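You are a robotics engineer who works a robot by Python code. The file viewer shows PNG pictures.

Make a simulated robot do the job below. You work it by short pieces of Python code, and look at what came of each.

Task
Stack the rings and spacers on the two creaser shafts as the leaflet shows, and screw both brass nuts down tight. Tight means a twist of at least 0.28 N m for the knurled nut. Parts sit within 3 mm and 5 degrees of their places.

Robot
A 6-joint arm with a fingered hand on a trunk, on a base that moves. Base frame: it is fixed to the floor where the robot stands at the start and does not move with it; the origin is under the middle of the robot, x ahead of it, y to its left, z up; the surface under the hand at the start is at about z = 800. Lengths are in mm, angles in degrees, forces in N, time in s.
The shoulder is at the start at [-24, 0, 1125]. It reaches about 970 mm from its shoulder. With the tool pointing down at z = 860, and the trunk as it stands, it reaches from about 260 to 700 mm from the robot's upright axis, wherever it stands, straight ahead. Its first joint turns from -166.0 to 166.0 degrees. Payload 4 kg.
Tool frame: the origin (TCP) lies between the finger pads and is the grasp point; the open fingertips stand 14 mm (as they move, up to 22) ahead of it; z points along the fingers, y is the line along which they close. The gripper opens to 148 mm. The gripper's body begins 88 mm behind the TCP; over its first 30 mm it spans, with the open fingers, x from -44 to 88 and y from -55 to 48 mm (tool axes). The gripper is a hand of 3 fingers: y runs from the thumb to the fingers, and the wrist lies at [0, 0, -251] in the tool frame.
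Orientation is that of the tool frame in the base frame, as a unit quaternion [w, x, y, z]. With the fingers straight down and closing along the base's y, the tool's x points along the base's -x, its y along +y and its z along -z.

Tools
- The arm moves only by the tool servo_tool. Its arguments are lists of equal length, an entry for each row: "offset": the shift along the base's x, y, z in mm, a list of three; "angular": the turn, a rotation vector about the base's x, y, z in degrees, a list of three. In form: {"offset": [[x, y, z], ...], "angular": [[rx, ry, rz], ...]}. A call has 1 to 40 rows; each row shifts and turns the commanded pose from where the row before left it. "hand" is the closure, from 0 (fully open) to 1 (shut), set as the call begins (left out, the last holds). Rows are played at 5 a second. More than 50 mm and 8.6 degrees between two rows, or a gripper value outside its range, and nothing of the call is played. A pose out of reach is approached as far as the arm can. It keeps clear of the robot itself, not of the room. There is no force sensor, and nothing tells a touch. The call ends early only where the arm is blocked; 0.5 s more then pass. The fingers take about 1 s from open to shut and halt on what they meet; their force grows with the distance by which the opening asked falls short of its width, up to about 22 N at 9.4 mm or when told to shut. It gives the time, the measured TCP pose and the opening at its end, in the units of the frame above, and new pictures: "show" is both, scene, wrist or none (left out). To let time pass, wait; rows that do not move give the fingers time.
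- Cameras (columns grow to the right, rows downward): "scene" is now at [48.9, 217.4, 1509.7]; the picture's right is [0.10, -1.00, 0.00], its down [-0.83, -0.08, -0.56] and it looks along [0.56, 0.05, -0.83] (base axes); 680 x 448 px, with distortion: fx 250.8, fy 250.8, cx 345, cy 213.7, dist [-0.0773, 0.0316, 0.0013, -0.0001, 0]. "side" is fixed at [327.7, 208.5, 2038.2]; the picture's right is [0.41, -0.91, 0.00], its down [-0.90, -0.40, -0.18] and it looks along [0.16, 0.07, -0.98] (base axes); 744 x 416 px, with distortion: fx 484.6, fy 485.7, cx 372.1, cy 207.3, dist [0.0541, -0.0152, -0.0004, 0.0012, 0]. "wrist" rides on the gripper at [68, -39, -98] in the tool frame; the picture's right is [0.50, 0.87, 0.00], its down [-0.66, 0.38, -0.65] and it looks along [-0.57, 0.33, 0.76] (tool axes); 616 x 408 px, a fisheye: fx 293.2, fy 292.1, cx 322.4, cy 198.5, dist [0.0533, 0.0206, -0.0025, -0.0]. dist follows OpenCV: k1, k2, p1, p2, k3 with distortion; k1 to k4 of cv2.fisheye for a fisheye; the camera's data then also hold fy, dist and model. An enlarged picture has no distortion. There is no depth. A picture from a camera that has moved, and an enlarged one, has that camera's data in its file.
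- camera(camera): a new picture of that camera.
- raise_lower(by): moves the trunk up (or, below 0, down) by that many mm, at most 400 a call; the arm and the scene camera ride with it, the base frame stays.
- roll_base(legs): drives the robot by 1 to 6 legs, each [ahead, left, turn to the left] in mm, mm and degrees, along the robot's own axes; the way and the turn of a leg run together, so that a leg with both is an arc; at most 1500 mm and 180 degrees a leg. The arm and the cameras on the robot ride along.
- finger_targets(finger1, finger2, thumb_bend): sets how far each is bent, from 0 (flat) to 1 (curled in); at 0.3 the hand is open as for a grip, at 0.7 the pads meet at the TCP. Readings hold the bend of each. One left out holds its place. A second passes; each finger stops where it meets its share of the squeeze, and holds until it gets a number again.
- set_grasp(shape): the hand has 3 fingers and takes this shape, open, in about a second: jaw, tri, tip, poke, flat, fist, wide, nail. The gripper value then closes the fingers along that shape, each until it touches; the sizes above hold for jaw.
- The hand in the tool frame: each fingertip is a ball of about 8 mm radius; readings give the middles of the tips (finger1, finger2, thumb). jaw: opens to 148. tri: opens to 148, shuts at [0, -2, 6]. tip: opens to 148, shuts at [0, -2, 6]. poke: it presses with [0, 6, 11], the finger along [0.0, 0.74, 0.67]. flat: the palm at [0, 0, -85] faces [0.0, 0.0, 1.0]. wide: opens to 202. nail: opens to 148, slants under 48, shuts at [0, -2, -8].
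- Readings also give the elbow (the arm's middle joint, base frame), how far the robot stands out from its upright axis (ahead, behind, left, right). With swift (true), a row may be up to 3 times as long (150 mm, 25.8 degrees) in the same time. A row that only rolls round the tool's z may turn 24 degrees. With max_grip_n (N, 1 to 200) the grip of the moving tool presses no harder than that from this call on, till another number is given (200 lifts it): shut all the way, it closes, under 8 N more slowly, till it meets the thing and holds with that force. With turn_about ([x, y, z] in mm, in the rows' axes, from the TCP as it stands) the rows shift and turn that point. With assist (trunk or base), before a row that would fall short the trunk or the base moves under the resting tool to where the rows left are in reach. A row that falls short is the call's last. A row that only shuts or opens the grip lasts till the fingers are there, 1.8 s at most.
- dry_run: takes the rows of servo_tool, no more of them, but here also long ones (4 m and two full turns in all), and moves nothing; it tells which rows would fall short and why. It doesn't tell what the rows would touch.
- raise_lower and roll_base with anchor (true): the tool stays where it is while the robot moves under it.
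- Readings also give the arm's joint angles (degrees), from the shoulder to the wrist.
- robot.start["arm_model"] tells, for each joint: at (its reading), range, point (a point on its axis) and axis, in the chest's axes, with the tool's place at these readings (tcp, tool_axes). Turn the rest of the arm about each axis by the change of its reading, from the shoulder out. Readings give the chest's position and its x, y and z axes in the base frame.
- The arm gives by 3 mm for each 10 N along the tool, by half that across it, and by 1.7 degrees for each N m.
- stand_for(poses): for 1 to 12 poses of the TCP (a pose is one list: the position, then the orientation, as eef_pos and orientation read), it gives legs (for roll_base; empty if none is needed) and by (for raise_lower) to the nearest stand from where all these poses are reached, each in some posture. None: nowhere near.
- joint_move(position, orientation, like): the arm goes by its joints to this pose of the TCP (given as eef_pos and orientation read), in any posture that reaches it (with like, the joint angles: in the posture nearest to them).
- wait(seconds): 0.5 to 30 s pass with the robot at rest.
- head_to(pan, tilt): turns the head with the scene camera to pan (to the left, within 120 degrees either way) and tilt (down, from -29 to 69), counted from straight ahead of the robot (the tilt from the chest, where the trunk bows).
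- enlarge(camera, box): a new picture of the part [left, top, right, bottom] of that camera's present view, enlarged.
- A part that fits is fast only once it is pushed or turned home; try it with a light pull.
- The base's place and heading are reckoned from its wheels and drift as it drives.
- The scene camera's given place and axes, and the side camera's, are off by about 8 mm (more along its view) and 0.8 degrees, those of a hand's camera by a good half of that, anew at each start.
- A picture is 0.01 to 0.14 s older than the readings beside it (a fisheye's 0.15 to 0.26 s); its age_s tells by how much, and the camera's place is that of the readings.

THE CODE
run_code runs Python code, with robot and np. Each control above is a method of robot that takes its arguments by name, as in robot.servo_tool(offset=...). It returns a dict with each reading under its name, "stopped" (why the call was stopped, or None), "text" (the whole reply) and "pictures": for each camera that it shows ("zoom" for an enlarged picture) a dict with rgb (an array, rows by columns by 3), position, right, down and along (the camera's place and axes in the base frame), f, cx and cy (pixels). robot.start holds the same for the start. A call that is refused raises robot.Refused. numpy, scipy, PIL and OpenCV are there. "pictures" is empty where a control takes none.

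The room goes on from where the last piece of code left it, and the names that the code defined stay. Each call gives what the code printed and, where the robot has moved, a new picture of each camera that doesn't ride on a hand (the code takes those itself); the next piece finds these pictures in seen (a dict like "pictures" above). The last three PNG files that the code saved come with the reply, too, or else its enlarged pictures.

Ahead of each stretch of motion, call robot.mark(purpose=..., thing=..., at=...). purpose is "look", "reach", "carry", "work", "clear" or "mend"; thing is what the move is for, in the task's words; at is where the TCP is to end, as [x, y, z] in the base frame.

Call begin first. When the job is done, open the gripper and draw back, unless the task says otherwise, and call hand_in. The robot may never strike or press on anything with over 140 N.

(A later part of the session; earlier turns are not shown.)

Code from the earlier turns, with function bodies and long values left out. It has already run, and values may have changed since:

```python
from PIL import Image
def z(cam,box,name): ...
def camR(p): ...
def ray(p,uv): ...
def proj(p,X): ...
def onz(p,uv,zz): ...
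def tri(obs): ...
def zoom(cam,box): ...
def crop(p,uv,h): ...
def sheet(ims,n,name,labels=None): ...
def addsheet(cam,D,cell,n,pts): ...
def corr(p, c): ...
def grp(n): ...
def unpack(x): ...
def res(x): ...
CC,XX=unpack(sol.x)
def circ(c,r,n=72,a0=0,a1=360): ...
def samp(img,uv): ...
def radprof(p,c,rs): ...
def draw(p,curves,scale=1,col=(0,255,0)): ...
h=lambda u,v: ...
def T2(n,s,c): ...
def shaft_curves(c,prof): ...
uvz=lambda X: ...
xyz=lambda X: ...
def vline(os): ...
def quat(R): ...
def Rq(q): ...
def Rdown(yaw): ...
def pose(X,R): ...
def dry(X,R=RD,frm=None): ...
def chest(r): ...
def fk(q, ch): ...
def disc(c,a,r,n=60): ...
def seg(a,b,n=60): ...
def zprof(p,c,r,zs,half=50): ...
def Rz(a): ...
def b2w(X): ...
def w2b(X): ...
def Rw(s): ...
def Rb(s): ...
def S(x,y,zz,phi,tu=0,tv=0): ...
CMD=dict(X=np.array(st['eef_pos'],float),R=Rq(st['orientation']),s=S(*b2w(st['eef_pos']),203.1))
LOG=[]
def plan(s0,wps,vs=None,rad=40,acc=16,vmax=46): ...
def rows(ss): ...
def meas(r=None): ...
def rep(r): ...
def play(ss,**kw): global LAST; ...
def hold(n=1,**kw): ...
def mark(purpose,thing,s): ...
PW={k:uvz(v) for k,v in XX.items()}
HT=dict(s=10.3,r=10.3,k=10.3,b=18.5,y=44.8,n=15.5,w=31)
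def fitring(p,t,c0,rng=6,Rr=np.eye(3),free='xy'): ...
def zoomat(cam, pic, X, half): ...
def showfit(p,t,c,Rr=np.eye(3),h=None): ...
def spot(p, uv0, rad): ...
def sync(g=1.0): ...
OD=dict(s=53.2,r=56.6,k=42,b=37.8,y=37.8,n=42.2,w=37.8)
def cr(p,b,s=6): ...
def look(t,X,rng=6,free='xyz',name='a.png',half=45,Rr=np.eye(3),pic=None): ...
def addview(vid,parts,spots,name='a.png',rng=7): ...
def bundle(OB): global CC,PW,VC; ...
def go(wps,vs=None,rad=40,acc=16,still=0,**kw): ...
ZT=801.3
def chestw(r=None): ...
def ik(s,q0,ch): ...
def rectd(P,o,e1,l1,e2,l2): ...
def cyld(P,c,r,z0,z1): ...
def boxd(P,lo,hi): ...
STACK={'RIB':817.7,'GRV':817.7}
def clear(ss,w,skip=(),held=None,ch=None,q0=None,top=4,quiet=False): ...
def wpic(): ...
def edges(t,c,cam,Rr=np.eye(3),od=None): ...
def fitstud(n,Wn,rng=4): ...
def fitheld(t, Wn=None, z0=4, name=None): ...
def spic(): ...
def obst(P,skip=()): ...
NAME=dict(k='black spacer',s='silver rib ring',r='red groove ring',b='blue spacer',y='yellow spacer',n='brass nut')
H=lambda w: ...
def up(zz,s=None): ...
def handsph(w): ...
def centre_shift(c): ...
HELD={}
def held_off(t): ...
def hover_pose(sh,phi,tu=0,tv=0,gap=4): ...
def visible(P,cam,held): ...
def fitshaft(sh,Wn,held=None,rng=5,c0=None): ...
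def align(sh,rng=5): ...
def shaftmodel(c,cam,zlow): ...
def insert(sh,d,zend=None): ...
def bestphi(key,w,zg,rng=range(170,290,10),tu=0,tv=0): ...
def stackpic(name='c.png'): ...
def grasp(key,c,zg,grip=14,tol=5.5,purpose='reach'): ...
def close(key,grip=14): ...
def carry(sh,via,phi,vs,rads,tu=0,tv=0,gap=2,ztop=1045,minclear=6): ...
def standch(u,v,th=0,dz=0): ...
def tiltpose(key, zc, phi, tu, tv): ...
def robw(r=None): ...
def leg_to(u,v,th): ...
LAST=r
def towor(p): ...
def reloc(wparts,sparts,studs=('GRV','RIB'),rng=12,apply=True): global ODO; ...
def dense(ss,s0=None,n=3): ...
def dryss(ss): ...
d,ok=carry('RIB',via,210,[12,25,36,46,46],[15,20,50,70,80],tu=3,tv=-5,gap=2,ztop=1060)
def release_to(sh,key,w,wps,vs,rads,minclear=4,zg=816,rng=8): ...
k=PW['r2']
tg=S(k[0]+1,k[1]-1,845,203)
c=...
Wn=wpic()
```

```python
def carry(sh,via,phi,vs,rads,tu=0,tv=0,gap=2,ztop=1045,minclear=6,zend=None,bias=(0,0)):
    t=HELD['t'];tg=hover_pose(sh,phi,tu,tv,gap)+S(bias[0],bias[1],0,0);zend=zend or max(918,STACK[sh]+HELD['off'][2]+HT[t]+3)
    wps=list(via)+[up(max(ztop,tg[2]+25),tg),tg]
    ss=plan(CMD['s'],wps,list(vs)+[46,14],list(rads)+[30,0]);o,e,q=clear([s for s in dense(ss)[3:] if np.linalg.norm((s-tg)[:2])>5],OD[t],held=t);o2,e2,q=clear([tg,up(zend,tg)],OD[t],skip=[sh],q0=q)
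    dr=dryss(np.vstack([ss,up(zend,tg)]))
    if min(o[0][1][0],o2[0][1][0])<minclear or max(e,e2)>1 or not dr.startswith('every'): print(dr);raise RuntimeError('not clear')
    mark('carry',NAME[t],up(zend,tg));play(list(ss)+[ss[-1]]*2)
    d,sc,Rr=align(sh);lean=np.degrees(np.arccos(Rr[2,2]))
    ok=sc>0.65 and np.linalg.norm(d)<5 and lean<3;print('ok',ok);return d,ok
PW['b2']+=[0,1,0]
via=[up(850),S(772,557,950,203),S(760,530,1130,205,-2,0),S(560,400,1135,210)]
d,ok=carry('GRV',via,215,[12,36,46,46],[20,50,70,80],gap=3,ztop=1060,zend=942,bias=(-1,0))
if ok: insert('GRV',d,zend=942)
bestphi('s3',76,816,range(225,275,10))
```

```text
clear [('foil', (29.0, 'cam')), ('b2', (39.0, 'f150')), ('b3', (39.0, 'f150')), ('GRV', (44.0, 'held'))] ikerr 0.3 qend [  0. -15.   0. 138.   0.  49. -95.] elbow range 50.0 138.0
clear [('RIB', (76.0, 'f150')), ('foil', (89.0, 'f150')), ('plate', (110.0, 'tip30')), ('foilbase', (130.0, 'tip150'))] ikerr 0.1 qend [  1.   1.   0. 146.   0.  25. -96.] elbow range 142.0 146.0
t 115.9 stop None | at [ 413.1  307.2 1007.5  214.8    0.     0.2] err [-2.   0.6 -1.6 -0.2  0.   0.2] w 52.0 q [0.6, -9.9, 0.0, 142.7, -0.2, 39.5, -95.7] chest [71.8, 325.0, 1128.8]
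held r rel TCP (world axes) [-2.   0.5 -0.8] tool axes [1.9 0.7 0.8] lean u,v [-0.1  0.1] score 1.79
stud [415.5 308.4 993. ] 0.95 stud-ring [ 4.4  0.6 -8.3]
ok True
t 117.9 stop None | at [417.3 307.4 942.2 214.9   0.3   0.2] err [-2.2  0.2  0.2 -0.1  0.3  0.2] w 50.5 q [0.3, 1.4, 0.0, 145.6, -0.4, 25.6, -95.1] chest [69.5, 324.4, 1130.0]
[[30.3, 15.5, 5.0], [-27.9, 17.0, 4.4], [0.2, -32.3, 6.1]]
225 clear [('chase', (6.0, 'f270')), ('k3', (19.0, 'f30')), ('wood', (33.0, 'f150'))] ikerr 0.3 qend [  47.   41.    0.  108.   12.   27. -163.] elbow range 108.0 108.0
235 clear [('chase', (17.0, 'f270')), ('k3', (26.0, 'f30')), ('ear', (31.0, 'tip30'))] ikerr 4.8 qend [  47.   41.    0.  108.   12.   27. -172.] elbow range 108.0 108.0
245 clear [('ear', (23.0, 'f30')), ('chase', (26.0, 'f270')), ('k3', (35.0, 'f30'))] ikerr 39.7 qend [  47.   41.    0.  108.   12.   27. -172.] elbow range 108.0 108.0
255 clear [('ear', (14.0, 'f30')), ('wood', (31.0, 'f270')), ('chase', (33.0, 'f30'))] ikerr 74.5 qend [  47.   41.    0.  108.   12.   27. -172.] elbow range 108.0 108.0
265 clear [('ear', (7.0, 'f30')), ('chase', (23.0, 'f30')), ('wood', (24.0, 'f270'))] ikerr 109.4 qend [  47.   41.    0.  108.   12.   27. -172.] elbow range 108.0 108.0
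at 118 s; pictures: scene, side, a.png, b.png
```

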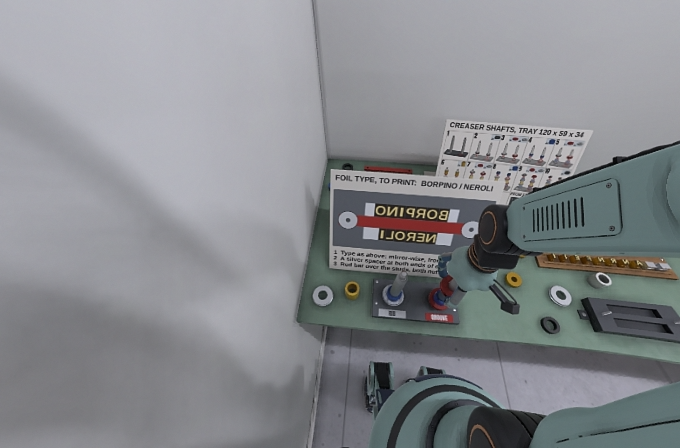

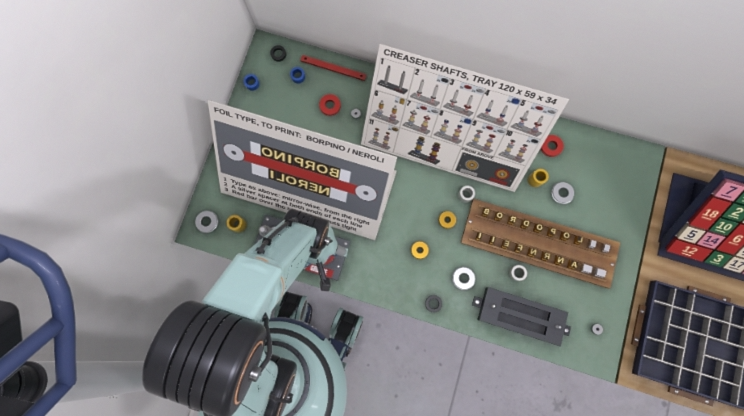

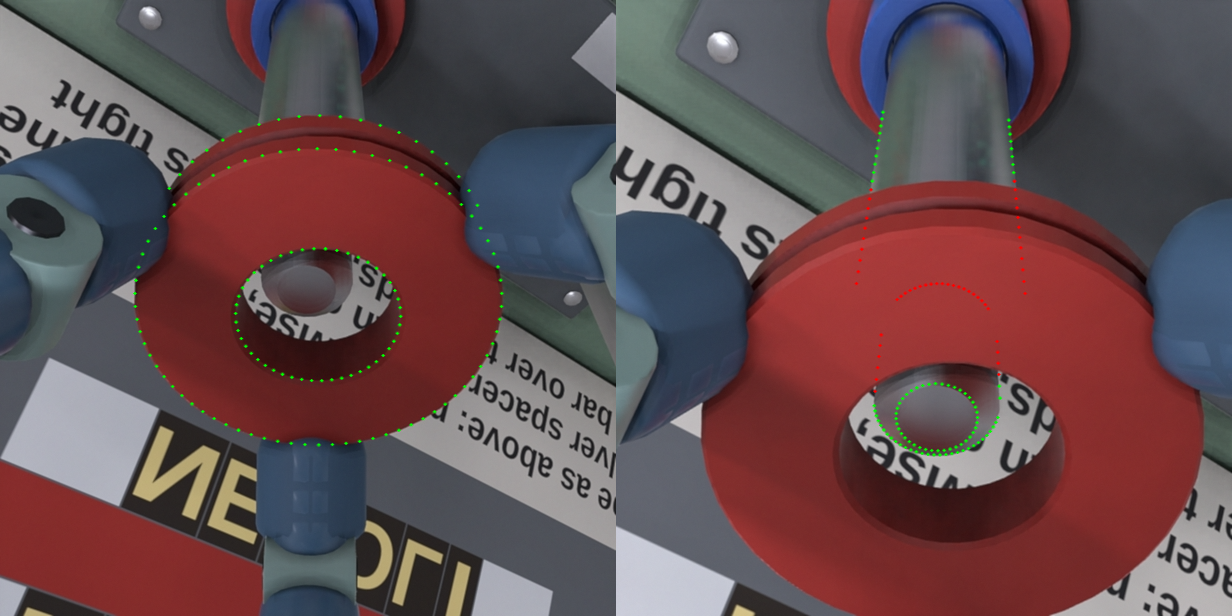

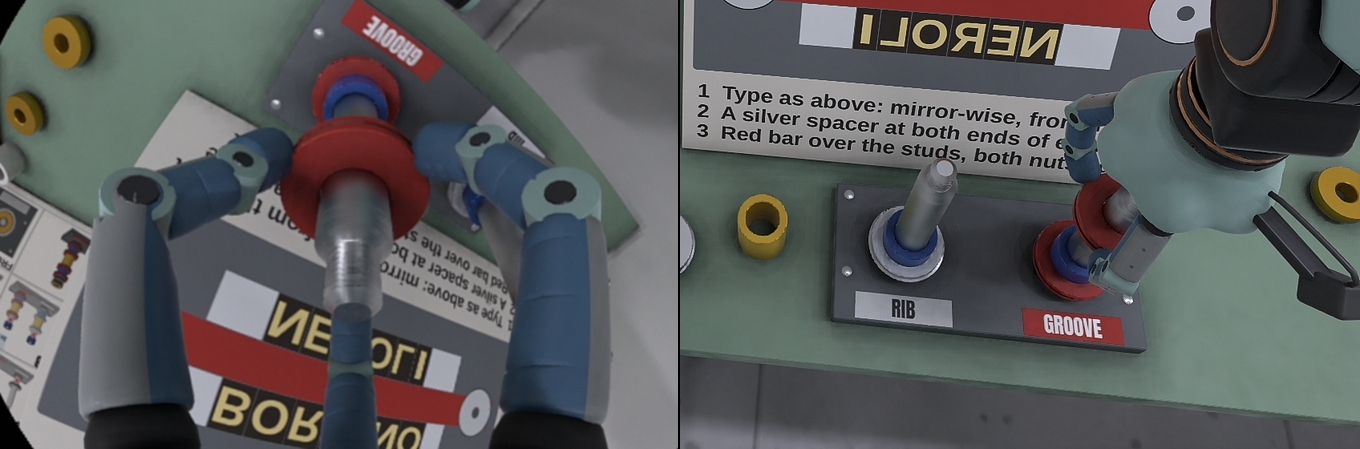

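```python
k=PW['s3'];tg=S(k[0]+1,k[1],845,123)
c,sc=release_to('GRV','s3',76,[up(1045),S(450,40,1020,140),up(905,tg),tg],[36,46,46,30],[30,70,40,0],minclear=10)
```

```text
clear [('GRV', (21.0, 'tip30')), ('s3', (23.0, 'tip270')), ('chase', (28.0, 'tip150')), ('ear', (36.0, 'tip270'))] ikerr 0.2 qend [ 47.  37.   0. 108.  11.  30. -60.] elbow range 108.0 144.0
t 119.1 stop None | at [418.4 307.3 943.2 214.8   0.1   0.1] err [-1.1  0.   1.2 -0.2  0.1  0.1] w 76.4 q [0.3, 1.5, 0.0, 145.5, -0.4, 25.4, -95.2] chest [69.9, 324.6, 1130.0]
t 124.0 stop None | at [464.5 -48.5 843.5 122.8   0.2  -0. ] err [ 1.8 -0.4 -1.5 -0.2  0.2 -0. ] w 76.3 q [47.5, 37.3, 0.0, 107.9, 10.9, 30.3, -60.0] chest [70.0, 324.6, 1130.0]
fit s [463.4 -44.  813.1] score 2.25 rel TCP [ -1.1   4.5 -30.4]
at 124 s; pictures: scene, side, a.png, c.png
```

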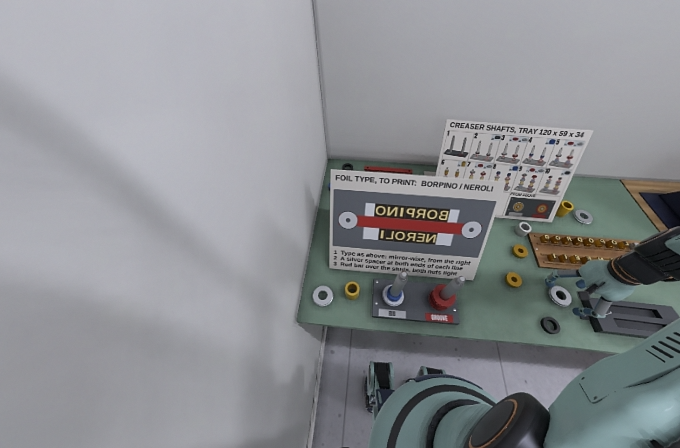

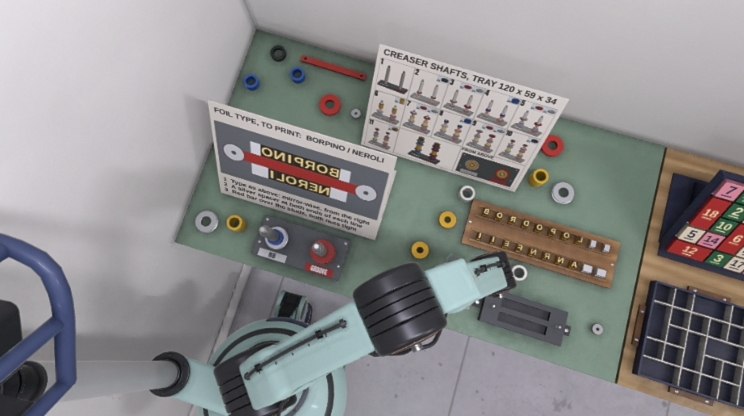

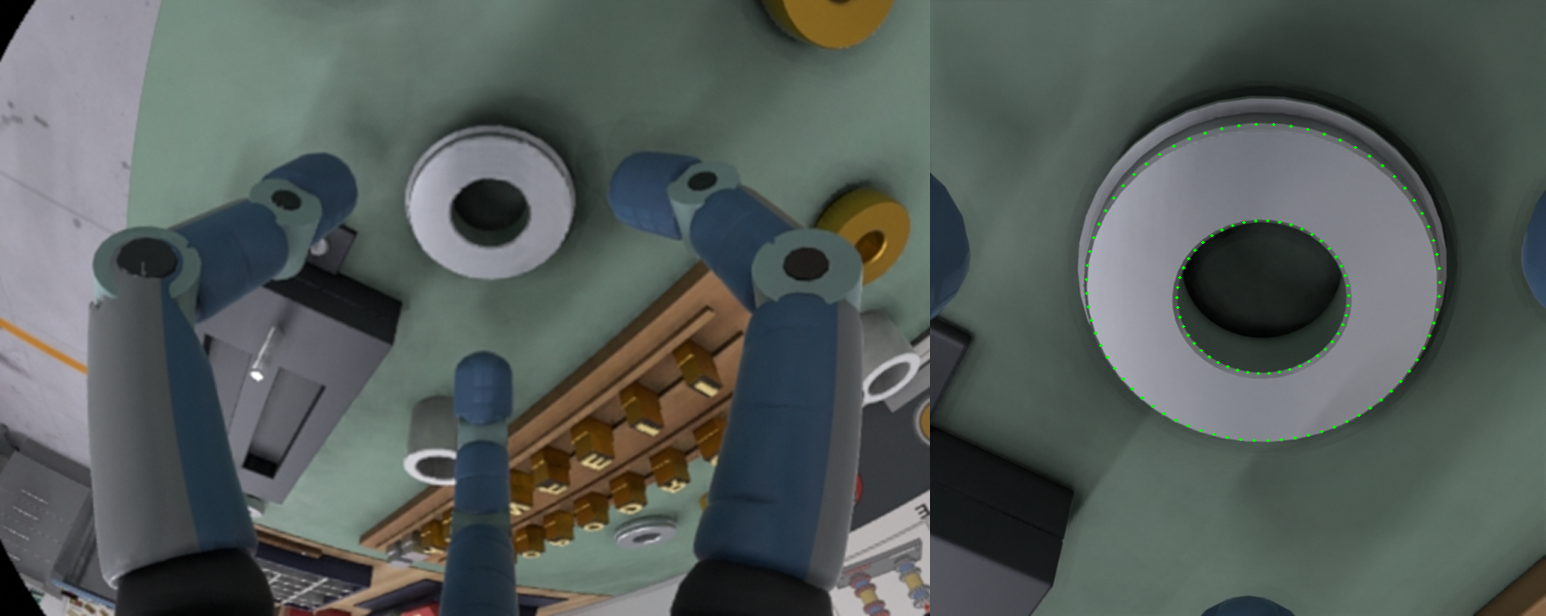

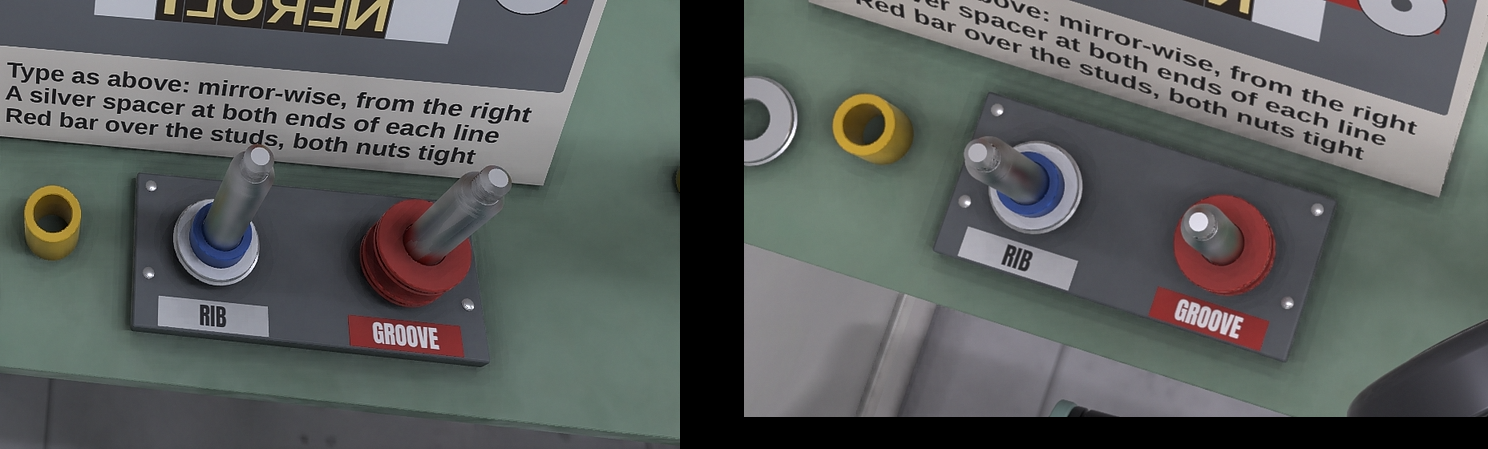

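```python
if grasp('s3',c,815.3):
    Image.open('b.png').save('c.png')
    assert abs(LAST['gripper_width']-51)<4
    d,ok=carry('RIB',[up(850),S(450,60,1045,150)],200,[12,46],[20,80],gap=3,ztop=1055)
    if ok: insert('RIB',d)
bestphi('y1',56,840,range(160,260,15))
```

```text
t 125.2 stop None | at [460.1 -45.4 814.6 122.8   0.2  -0. ] err [-1.1 -0.7 -1.3 -0.2  0.2 -0. ] w 76.3 q [47.3, 40.6, 0.0, 108.1, 12.2, 26.8, -61.2] chest [69.9, 324.6, 1130.0]
fit s [462.  -45.3 810.5] score 2.25 rel TCP [ 1.8  0.1 -4.1]
off [ 1.41 -1.  ]
t 127.2 stop None | at [460.1 -45.3 814.4 122.8   0.2  -0. ] err [-1.1 -0.6 -1.5 -0.2  0.2 -0. ] w 48.4 q [47.2, 40.6, 0.0, 108.1, 12.2, 26.8, -61.2] chest [70.0, 324.6, 1130.0]
[[29.4, 17.5, 6.2], [-29.4, 17.1, 4.7], [-0.2, -27.6, 4.7]]
held s rel TCP (world axes) [ 2.5 -0.8 -2.7] tool axes [-0.9  2.5  2.7] lean u,v [-0.9  1.3] score 2.26
clear [('ear', (25.0, 'held')), ('chase', (27.0, 'f150')), ('RIB', (30.0, 'held')), ('GRV', (41.0, 'held'))] ikerr 0.3 qend [-24. -10.   0. 136.  -4.  47. -53.] elbow range 109.0 137.0
clear [('GRV', (33.0, 'f270')), ('foil', (73.0, 'f150')), ('plate', (86.0, 'tip30')), ('y1', (92.0, 'tip30'))] ikerr 0.0 qend [-24.   9.   0. 143.  -8.  22. -49.] elbow range 138.0 143.0
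t 131.7 stop None | at [ 412.8  429.7 1010.7  199.7    0.1    0.1] err [-1.4  1.2  1.1 -0.3  0.1  0.1] w 47.9 q [-25.4, -5.9, 0.0, 138.5, -5.0, 40.8, -51.1] chest [69.9, 324.6, 1130.0]
held s rel TCP (world axes) [-0.2  4.  -3.3] tool axes [0.9 3.9 3.3] lean u,v [-0.7  0.3] score 1.68
stud [414.4 432.5 993. ] 0.75 stud-ring [ 1.7 -1.2 -9. ]
ok True
t 133.9 stop None | at [415.1 427.2 916.6 199.7   0.2   0.1] err [-0.8 -0.1 -1.4 -0.3  0.2  0.1] w 47.7 q [-23.9, 8.6, 0.0, 143.1, -8.3, 21.8, -48.7] chest [70.0, 324.6, 1130.0]
[[29.4, 17.5, 6.2], [-29.6, 16.7, 5.6], [-0.2, -27.6, 4.7]]
160 clear [('s1', (21.0, 'tip30')), ('plate', (25.0, 'f270')), ('foil', (28.0, 'f150'))] ikerr 0.0 qend [-39.  28.   0. 132. -19.  15.  17.] elbow range 132.0 132.0
175 clear [('plate', (20.0, 'tip270')), ('s1', (22.0, 'tip30')), ('foil', (25.0, 'f150'))] ikerr 0.0 qend [-39.  28.   0. 132. -19.  15.   2.] elbow range 132.0 132.0
190 clear [('plate', (16.0, 'tip270')), ('RIB', (18.0, 'f270')), ('foil', (26.0, 'f150'))] ikerr 0.1 qend [-39.  28.   0. 132. -19.  15. -13.] elbow range 132.0 132.0
205 clear [('RIB', (13.0, 'f270')), ('plate', (15.0, 'tip270')), ('foil', (30.0, 'f150'))] ikerr 0.0 qend [-39.  28.   0. 132. -19.  15. -28.] elbow range 132.0 132.0
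220 clear [('plate', (15.0, 'tip270')), ('RIB', (15.0, 'f270')), ('foil', (36.0, 'f150'))] ikerr 0.0 qend [-39.  28.   0. 132. -19.  15. -43.] elbow range 132.0 132.0
235 clear [('plate', (17.0, 'tip270')), ('RIB', (24.0, 'f270')), ('s1', (33.0, 'tip150'))] ikerr 0.0 qend [-39.  28.   0. 132. -19.  15. -58.] elbow range 132.0 132.0
250 clear [('RIB', (5.0, 'cam')), ('plate', (21.0, 'f270')), ('s1', (27.0, 'tip150'))] ikerr 0.0 qend [-39.  28.   0. 132. -19.  15. -73.] elbow range 132.0 132.0
at 134 s; pictures: scene, side, c.png, a.png, b.png
```

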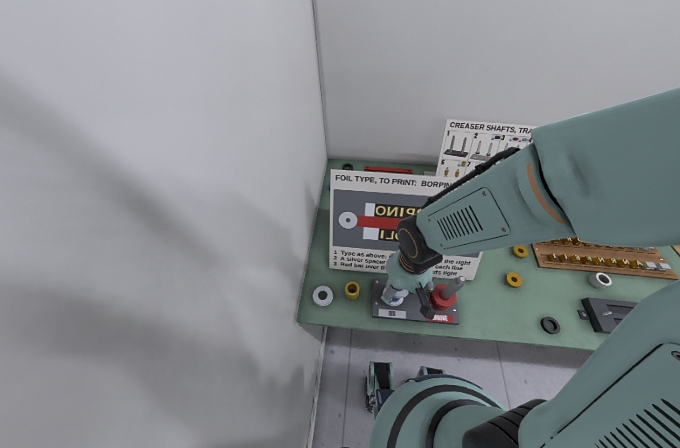

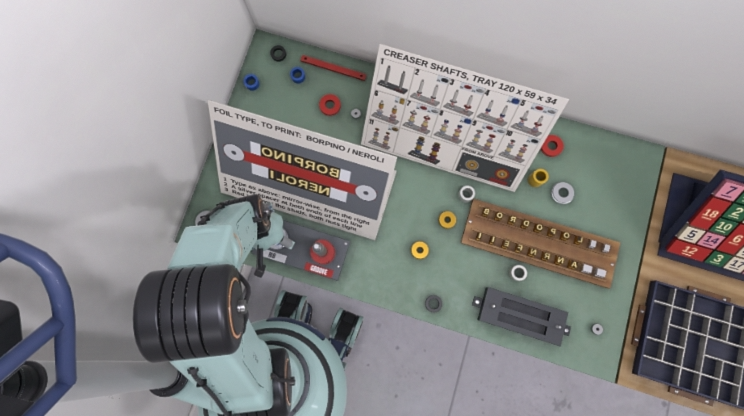

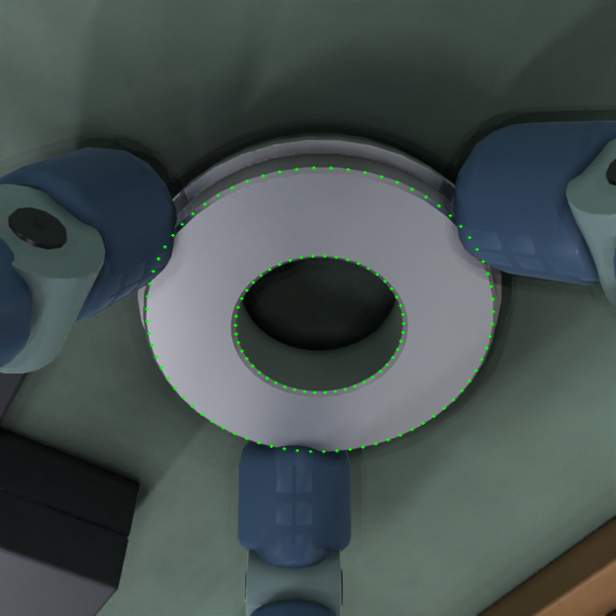

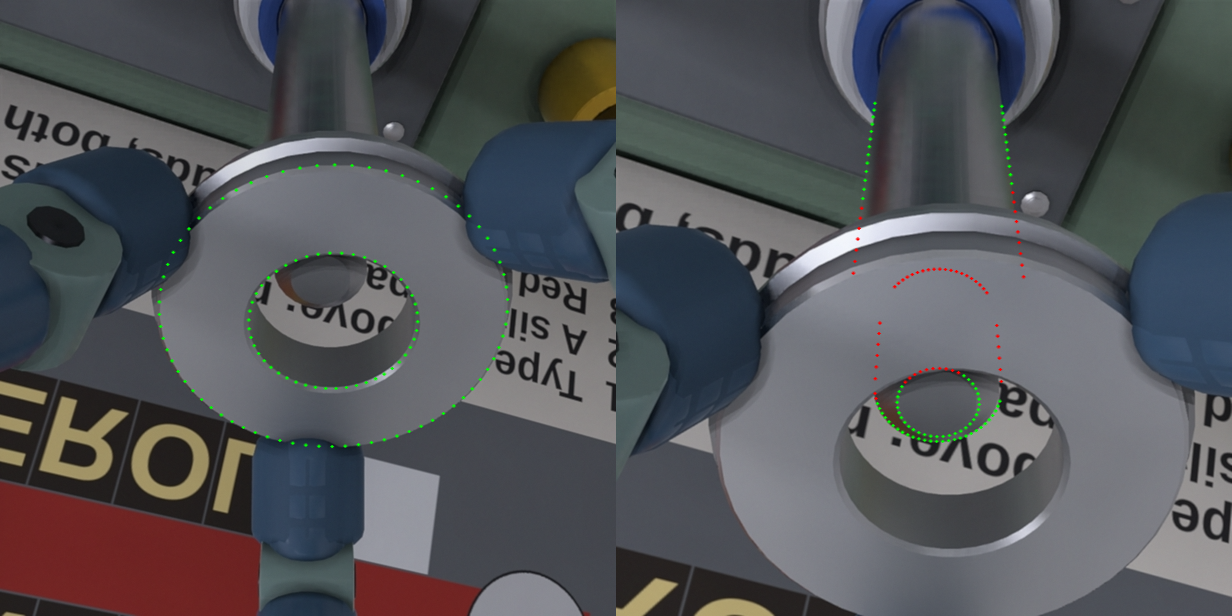

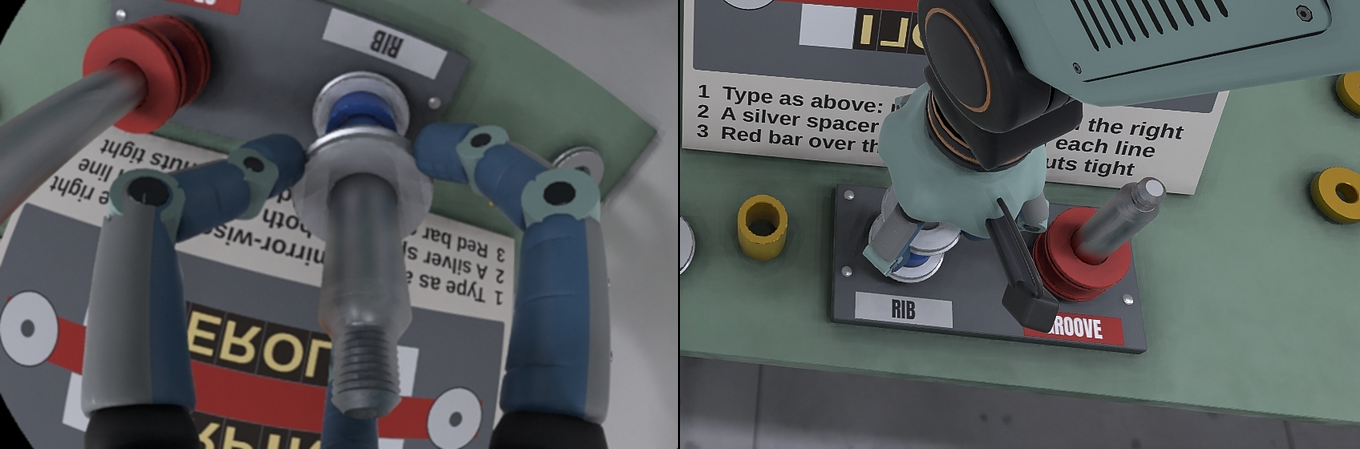

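```python
k=PW['y1'];tg=S(k[0],k[1],878,174)
c,sc=release_to('RIB','y1',58,[up(1045),S(k[0],k[1]+3,1040,176),up(940,tg),tg],[36,40,40,28],[35,45,30,0],minclear=8,zg=840)
```

```text
clear [('RIB', (13.0, 'tip30')), ('y1', (22.0, 'tip30')), ('GRV', (31.0, 'f270')), ('foil', (44.0, 'f150'))] ikerr 0.2 qend [-40.  22.   0. 132. -14.  21.  -2.] elbow range 127.0 142.0
t 135.1 stop None | at [414.6 426.2 917.7 199.7   0.1   0.1] err [-1.3 -1.2 -0.3 -0.3  0.1  0.1] w 73.4 q [-23.9, 8.5, 0.0, 143.1, -8.3, 21.9, -48.7] chest [69.9, 324.6, 1130.0]
t 138.6 stop None | at [419.6 541.9 878.1 174.    0.1   0.3] err [-0.7  1.8  0.1 -0.   0.1  0.3] w 58.2 q [-40.1, 21.9, 0.0, 132.3, -14.4, 20.9, -0.9] chest [69.9, 324.5, 1130.0]
fit y [418.1 540.3 845. ] score 1.86 rel TCP [ -1.5  -1.6 -33.1]
at 139 s; pictures: scene, side, a.png, c.png
```

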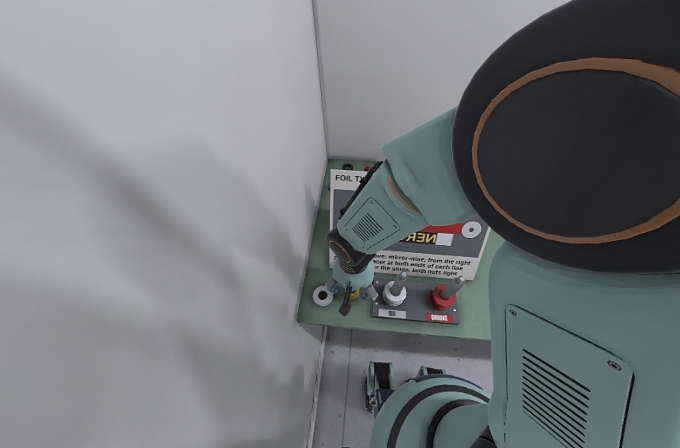

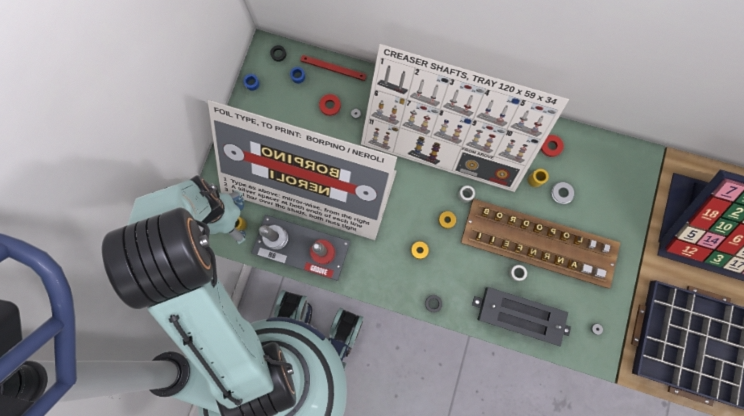

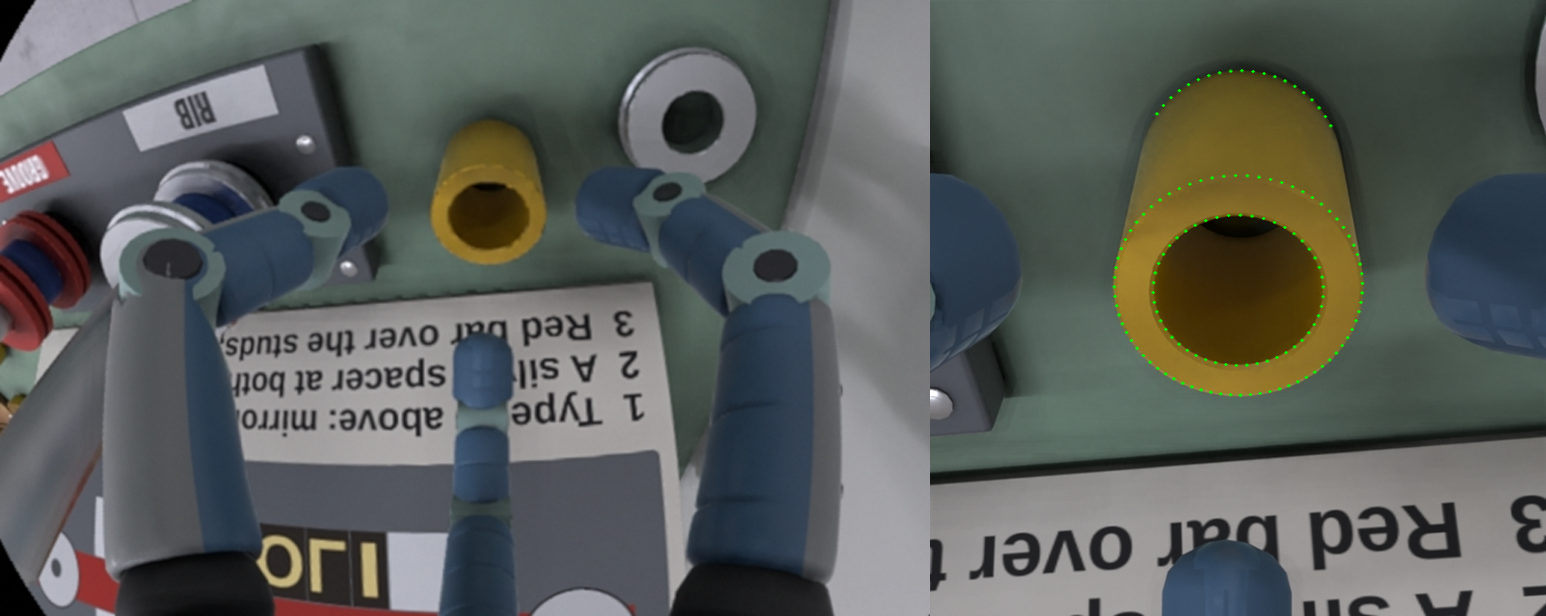

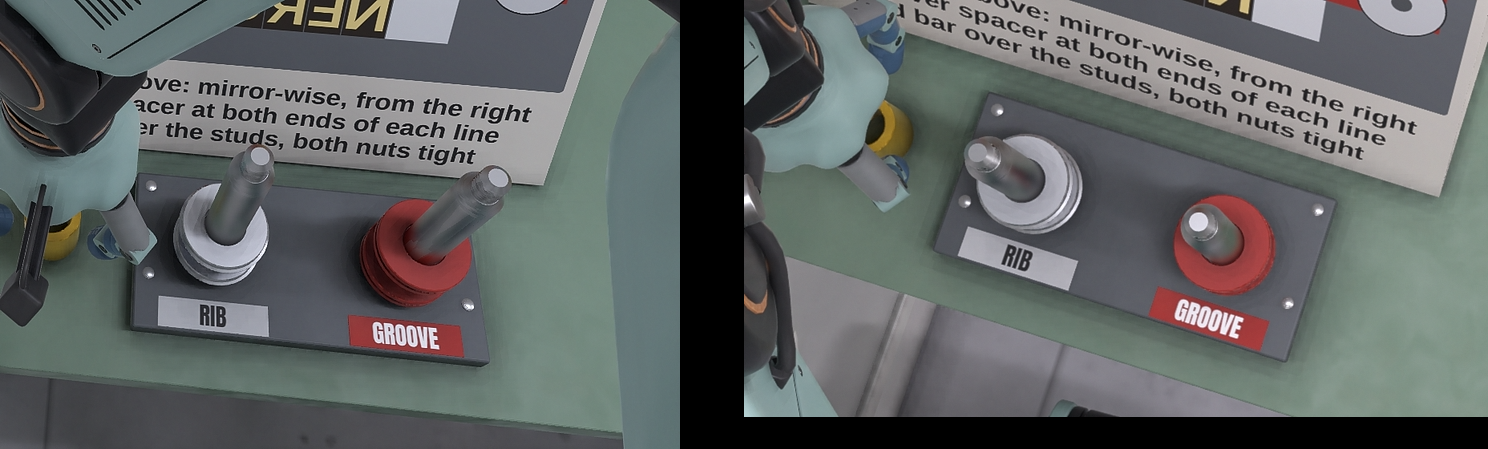

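```python
if grasp('y1',c,831):
    Image.open('b.png').save('c.png')
    assert abs(LAST['gripper_width']-33)<5
    s=CMD['s']
    d,ok=carry('RIB',[up(870),S(s[0],s[1],1065,180)],195,[14,46],[20,45],gap=10,ztop=1070)
```

```text
t 139.9 stop None | at [419.3 536.1 830.9 173.7   0.1   0.2] err [-0.2 -1.5 -0.  -0.3  0.1  0.2] w 58.2 q [-39.1, 29.1, 0.0, 132.3, -21.1, 13.9, 5.2] chest [70.0, 324.7, 1130.0]
fit y [418.7 541.8 843.2] score 1.92 rel TCP [-0.6  5.7 12.3]
off [0.02 4.61]
t 141.7 stop None | at [419.3 536.  831.  173.7   0.1   0.2] err [-0.2 -1.6  0.1 -0.3  0.1  0.2] w 32.4 q [-39.1, 29.1, 0.0, 132.3, -21.2, 13.9, 5.3] chest [69.9, 324.6, 1130.0]
[[23.5, 12.5, 5.9], [-20.9, 10.8, 5.2], [-0.8, -21.0, 5.3]]
held y rel TCP (world axes) [-0.1  2.9 16. ] tool axes [  1.8   2.2 -16. ] lean u,v [0.1 0.1] score 2.03
clear [('plate', (27.0, 'tip270')), ('RIB', (29.0, 'f270')), ('s1', (33.0, 'tip30')), ('foil', (34.0, 'f150'))] ikerr 0.3 qend [-26. -11.   0. 134.  -4.  50. -46.] elbow range 126.0 134.0
clear [('GRV', (40.0, 'f270')), ('foil', (75.0, 'f150')), ('plate', (86.0, 'tip30')), ('foilbase', (109.0, 'tip150'))] ikerr 0.0 qend [-24.   9.   0. 143.  -8.  22. -44.] elbow range 136.0 143.0
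t 145.0 stop None | at [ 417.4  429.8 1030.9  194.8   -0.    -0.2] err [ 0.7  1.6 -0.9 -0.2 -0.  -0.2] w 32.6 q [-25.1, -8.1, 0.0, 136.4, -4.4, 44.8, -47.2] chest [70.0, 324.6, 1130.0]
held y rel TCP (world axes) [ 0.2  1.6 16. ] tool axes [  0.2   1.7 -16. ] lean u,v [0.2 0.7] score 2.12
stud [414.9 430.3 993. ] 0.82 stud-ring [ -2.6  -0.8 -31.5]
ok True
at 145 s; pictures: scene, side, b.png, c.png, a.png
```

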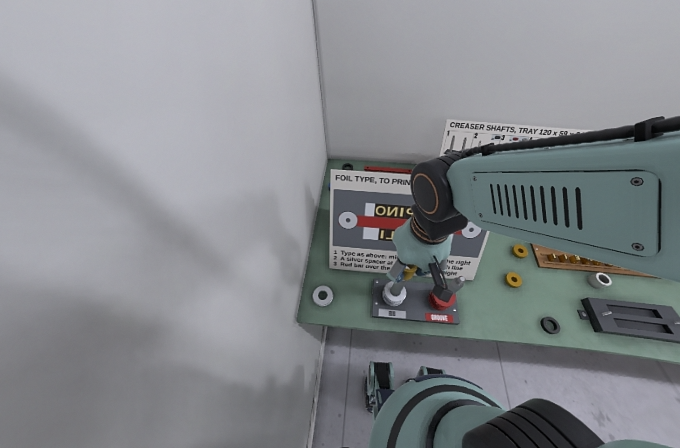

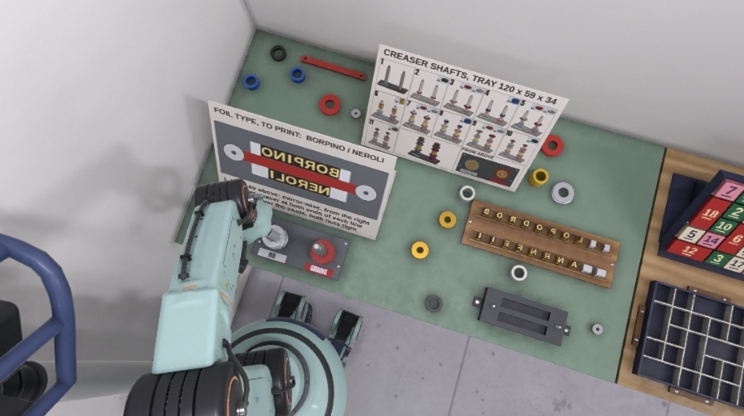

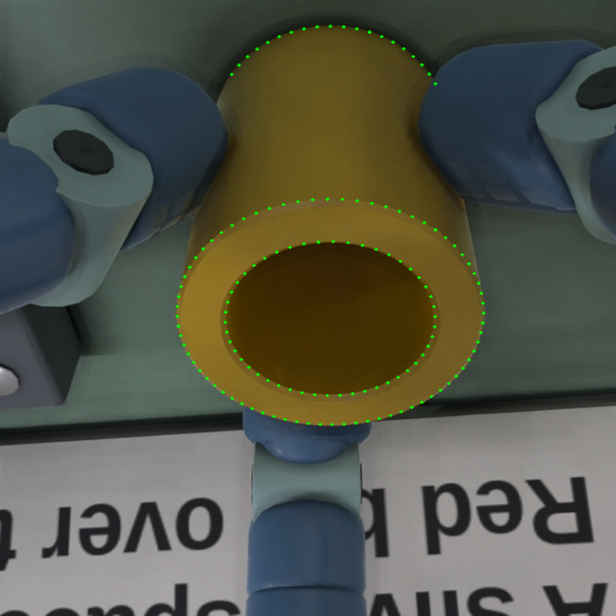

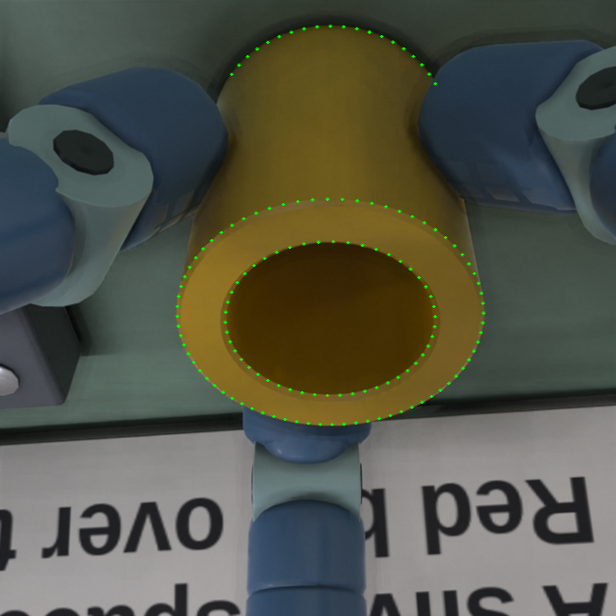

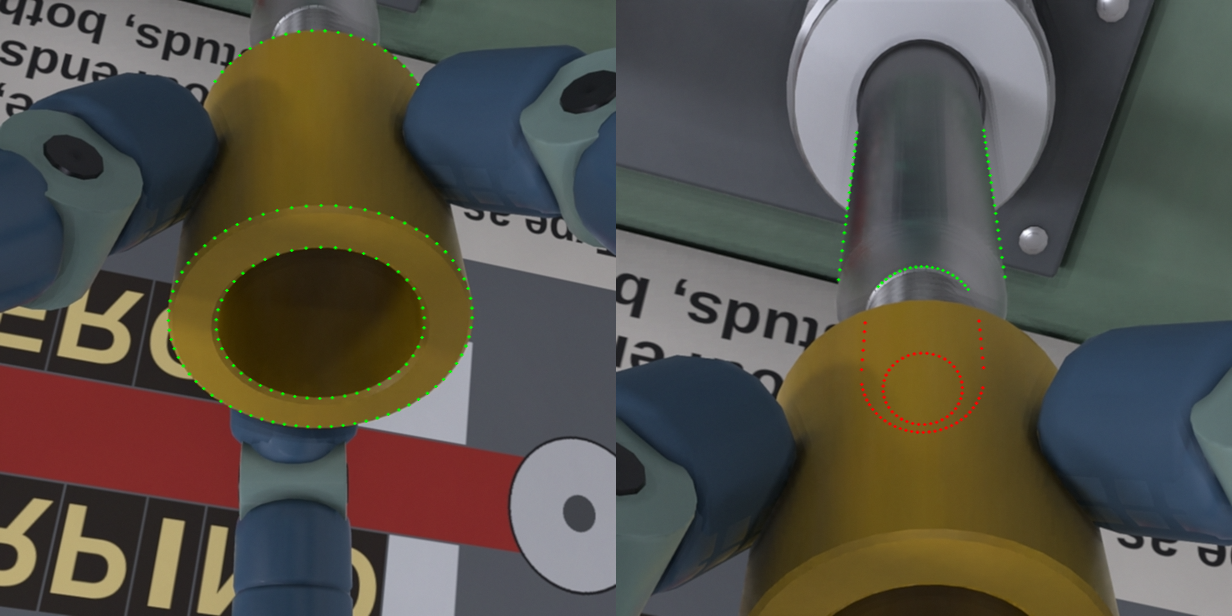

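```python
insert('RIB',d)
def dry_at(stand,ss):
    # would these world poses be in reach from another stand? asked from the present one, by relative pose
    u0,v0,t0=robw();u,v,th=stand;M=Rz(t0-th);out=[]
    for s in ss:
        s2=np.array(s,float);s2[:3]=M@(s[:3]-[u,v,0])+[u0,v0,0];s2[3]+=t0-th;s2[4:]=M[:2,:2]@s[4:];out.append(s2)
    out=[up(1060)]+out;pts=[out[0]]
    for a,b in zip(out[:-1],out[1:]):
        n=int(abs(b[3]-a[3])//90)+1;pts+=list(np.linspace(a,b,n+1)[1:])
    return dryss(np.array(pts))
for stand in[(215,40,0),(215,40,12),(215,0,15),(215,0,25)]:
    print(stand,[dry_at(stand,[S(*PW[sh][:2],1060,210),S(*PW[sh][:2],918,210)])[:130] for sh in('GRV','RIB')])
```

```text
t 147.6 stop None | at [414.7 428.1 916.2 194.8  -0.   -0.2] err [ 0.6  0.7 -1.8 -0.2 -0.  -0.2] w 32.7 q [-23.9, 8.6, 0.0, 143.3, -8.2, 21.2, -43.9] chest [70.0, 324.6, 1130.0]
[[21.5, 12.0, 5.8], [-21.8, 13.1, 6.4], [-0.1, -19.5, 4.7]]
(215, 40, 0) ['every row is in reach', "would fall short: row 2, 3 (row 2: the arm would meet the robot's body; short by 67.0 mm and 3.0 degrees; another posture of the a"]
(215, 40, 12) ['every row is in reach', 'every row is in reach']
(215, 0, 15) ['every row is in reach', 'every row is in reach']
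(215, 0, 25) ['every row is in reach', 'every row is in reach']
at 148 s; pictures: scene, side, b.png
```

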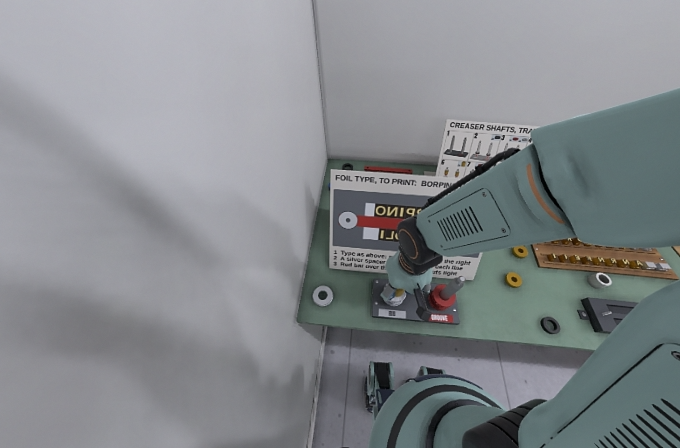

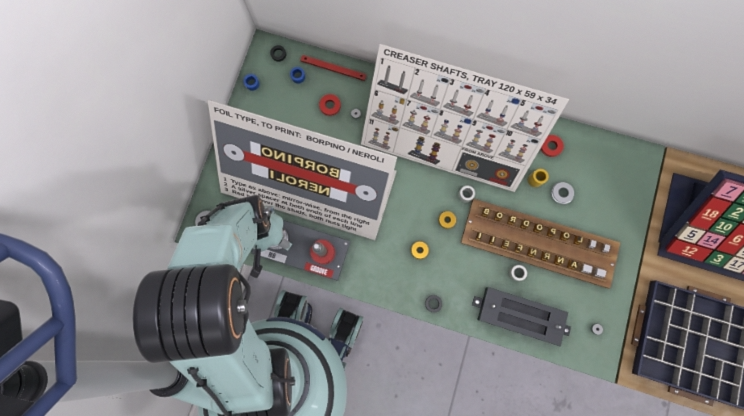

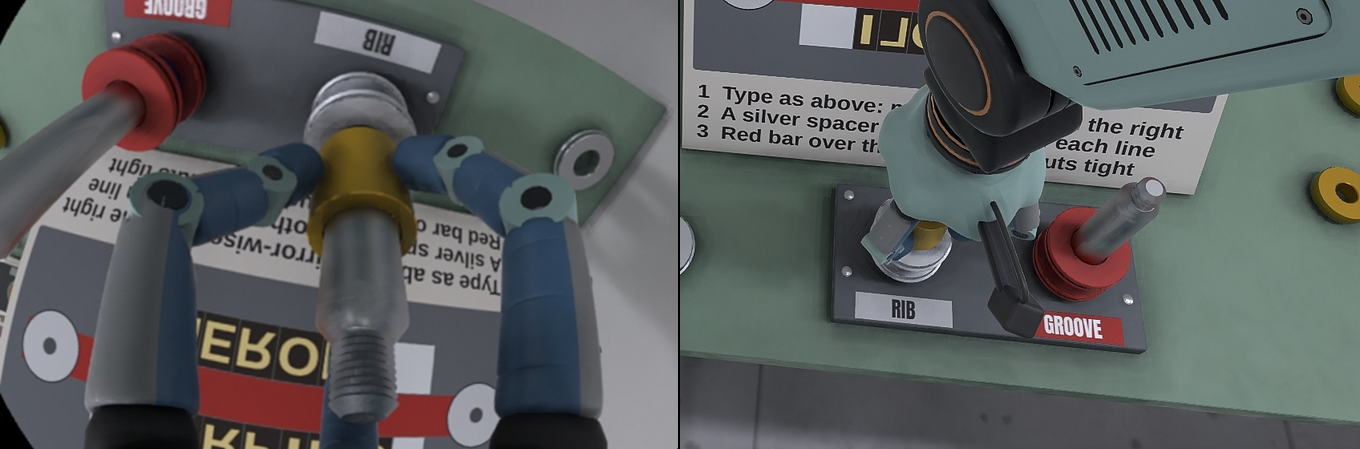

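```python
chR=standch(212,-5,15);print(chR[0])
def scan(key,zc,w,ch,phis,tilts,dzs=(200,160,120,90,60,30,0),skip=(),n=6):
    out=[]
    for phi in phis:
        for tu,tv in tilts:
            s=tiltpose(key,zc,phi,tu,tv);az=np.degrees(np.arctan2(s[1]-ch[0][1],s[0]-ch[0][0]))
            o,e,q=clear([up(s[2]+dz,s) for dz in dzs],w,skip=[key]+list(skip),ch=ch,q0=[20,55,0,50,0,60,np.clip(az-phi+116,-170,170)],quiet=True,top=3)
            out.append((o[0][1][0] if e<1 else -99,phi,tu,tv,o,q[[3,6]].round()))
    for l in sorted(out,key=lambda l:-l[0])[:n]: print(key,l[1:])
scan('y2',834,54,chR,range(185,216,5),[(0,0),(0,-3),(-3,-3),(-4,-5),(0,-6)])
scan('r4',810,74,chR,range(195,226,10),[(0,0),(0,-2),(0,-3),(-2,-3)],skip=['y2'],dzs=(90,60,30,0))
scan('s4',810,76,chR,range(170,260,15),[(0,0)],skip=['y2'])
```

```text
[ 162.58  -17.62 1129.6 ]
y2 (200, 0, -6, [('leaf', (9.0, 'f30')), ('s4', (14.0, 'tip270')), ('leafbase', (30.0, 'tip30'))], array([  80., -106.]))
y2 (200, 0, -3, [('leaf', (8.0, 'f30')), ('s4', (15.0, 'tip270')), ('leafbase', (29.0, 'tip30'))], array([  81., -102.]))
y2 (200, -3, -3, [('leaf', (8.0, 'f30')), ('s4', (15.0, 'tip270')), ('leafbase', (28.0, 'tip30'))], array([  85., -105.]))
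y2 (200, -4, -5, [('leaf', (8.0, 'f30')), ('s4', (14.0, 'tip270')), ('leafbase', (28.0, 'tip30'))], array([  85., -109.]))
y2 (205, 0, -6, [('leaf', (7.0, 'f150')), ('s4', (14.0, 'tip270')), ('leafbase', (31.0, 'tip30'))], array([  80., -111.]))
y2 (195, 0, -6, [('leaf', (6.0, 'f30')), ('s4', (14.0, 'tip270')), ('leafbase', (29.0, 'tip30'))], array([  80., -101.]))
r4 (215, 0, -3, [('leaf', (18.0, 'body')), ('wallB', (23.0, 'f150')), ('leafbase', (26.0, 'f150'))], array([  42., -113.]))
r4 (225, 0, -3, [('leaf', (18.0, 'body')), ('leafbase', (20.0, 'f150')), ('wallB', (30.0, 'f150'))], array([  42., -123.]))
r4 (215, -2, -3, [('leaf', (17.0, 'body')), ('wallB', (24.0, 'f150')), ('leafbase', (27.0, 'f150'))], array([  47., -114.]))
r4 (225, -2, -3, [('leaf', (17.0, 'body')), ('leafbase', (21.0, 'f150')), ('wallB', (32.0, 'f150'))], array([  47., -124.]))
r4 (215, 0, -2, [('leaf', (16.0, 'wrist')), ('wallB', (23.0, 'f150')), ('leafbase', (26.0, 'f150'))], array([  43., -112.]))
r4 (225, 0, -2, [('leaf', (16.0, 'wrist')), ('leafbase', (20.0, 'f150')), ('wallB', (30.0, 'f150'))], array([  43., -122.]))
s4 (185, 0, 0, [('wood', (37.0, 'f30')), ('r4', (38.0, 'f150')), ('leaf', (57.0, 'f30'))], array([ 79., -91.]))
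s4 (170, 0, 0, [('wood', (32.0, 'f270')), ('leaf', (45.0, 'f30')), ('r4', (50.0, 'f150'))], array([ 79., -76.]))
s4 (200, 0, 0, [('wood', (25.0, 'f30')), ('r4', (31.0, 'f150')), ('leaf', (71.0, 'body'))], array([  79., -106.]))
s4 (215, 0, 0, [('wood', (16.0, 'f30')), ('r4', (31.0, 'f150')), ('leaf', (65.0, 'f150'))], array([  79., -121.]))
s4 (230, 0, 0, [('wood', (11.0, 'f30')), ('r4', (38.0, 'f150')), ('leaf', (52.0, 'f150'))], array([  79., -136.]))
s4 (245, 0, 0, [('wood', (11.0, 'f30')), ('leaf', (42.0, 'f150')), ('r4', (50.0, 'f150'))], array([  79., -151.]))
at 148 s; pictures: none, as the robot has not moved
```

```python
mark('clear','yellow spacer',up(1060));hold(1,hand=H(56));STACK['RIB']+=HT['y']
go([up(1060)],[40])
leg=leg_to(208,-5,15);print(leg)
robot.mark(purpose='reach',thing='yellow spacer',at=[float(v) for v in w2b([762,-158,840]).round()])
r=robot.roll_base(legs=[leg]);LAST=r;LOG.append(r);print(r['text']);print(robw(),meas())
CMD['s']=meas();stackpic('b.png')
```

```text
t 148.8 stop None | at [413.9 426.7 917.  194.8  -0.   -0.2] err [-0.2 -0.7 -1.  -0.2 -0.  -0.2] w 55.4 q [-23.9, 8.5, 0.0, 143.3, -8.2, 21.3, -43.9] chest [69.9, 324.6, 1130.0]
t 150.5 stop None | at [ 415.   428.5 1057.5  194.8   -0.    -0.2] err [ 0.9  1.2 -2.5 -0.2 -0.  -0.2] w 55.6 q [-25.3, -11.6, 0.0, 134.7, -4.1, 49.9, -47.5] chest [70.0, 324.6, 1130.0]
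[-0.6921079467083546, -317.52564997332047, 15.108831333326252]
t: 153.8
eef_pos: [393.9, 213.4, 1058.1]
orientation: [0.0, -0.052, 0.999, 0.002]
gripper_width: 55.6
shape: jaw
bend: [0.55, 0.55, 0.55]
fingertips: [[31.2, 18.5, 5.2], [-30.7, 17.5, 5.9], [-0.5, -34.9, 6.2]]
joint angles: [-25.3, -11.6, 0.0, 134.7, -4.1, 50.0, -47.5]
elbow: [198.6, -1.9, 1504.9]
trunk travel left (down, up): [-275.0, 42.0]
robot x, y, heading: [201.2, 17.6, 20.6]
stands out: [321.0, 278.0, 332.0, 260.0]
chest position: [151.6, -5.5, 1130.5]
chest axes: [[0.927, 0.3508, -0.1323], [-0.3538, 0.9353, 0.0013], [0.1242, 0.0457, 0.9912]]
head pan, tilt: [5.5, 56.0]
(np.float64(203.8596986057819), np.float64(-7.8811596102679236), np.float64(13.89116866667375)) [ 418.11  164.07 1058.1   209.25   -0.01   -0.23]
at 154 s; pictures: scene, side, b.png
```

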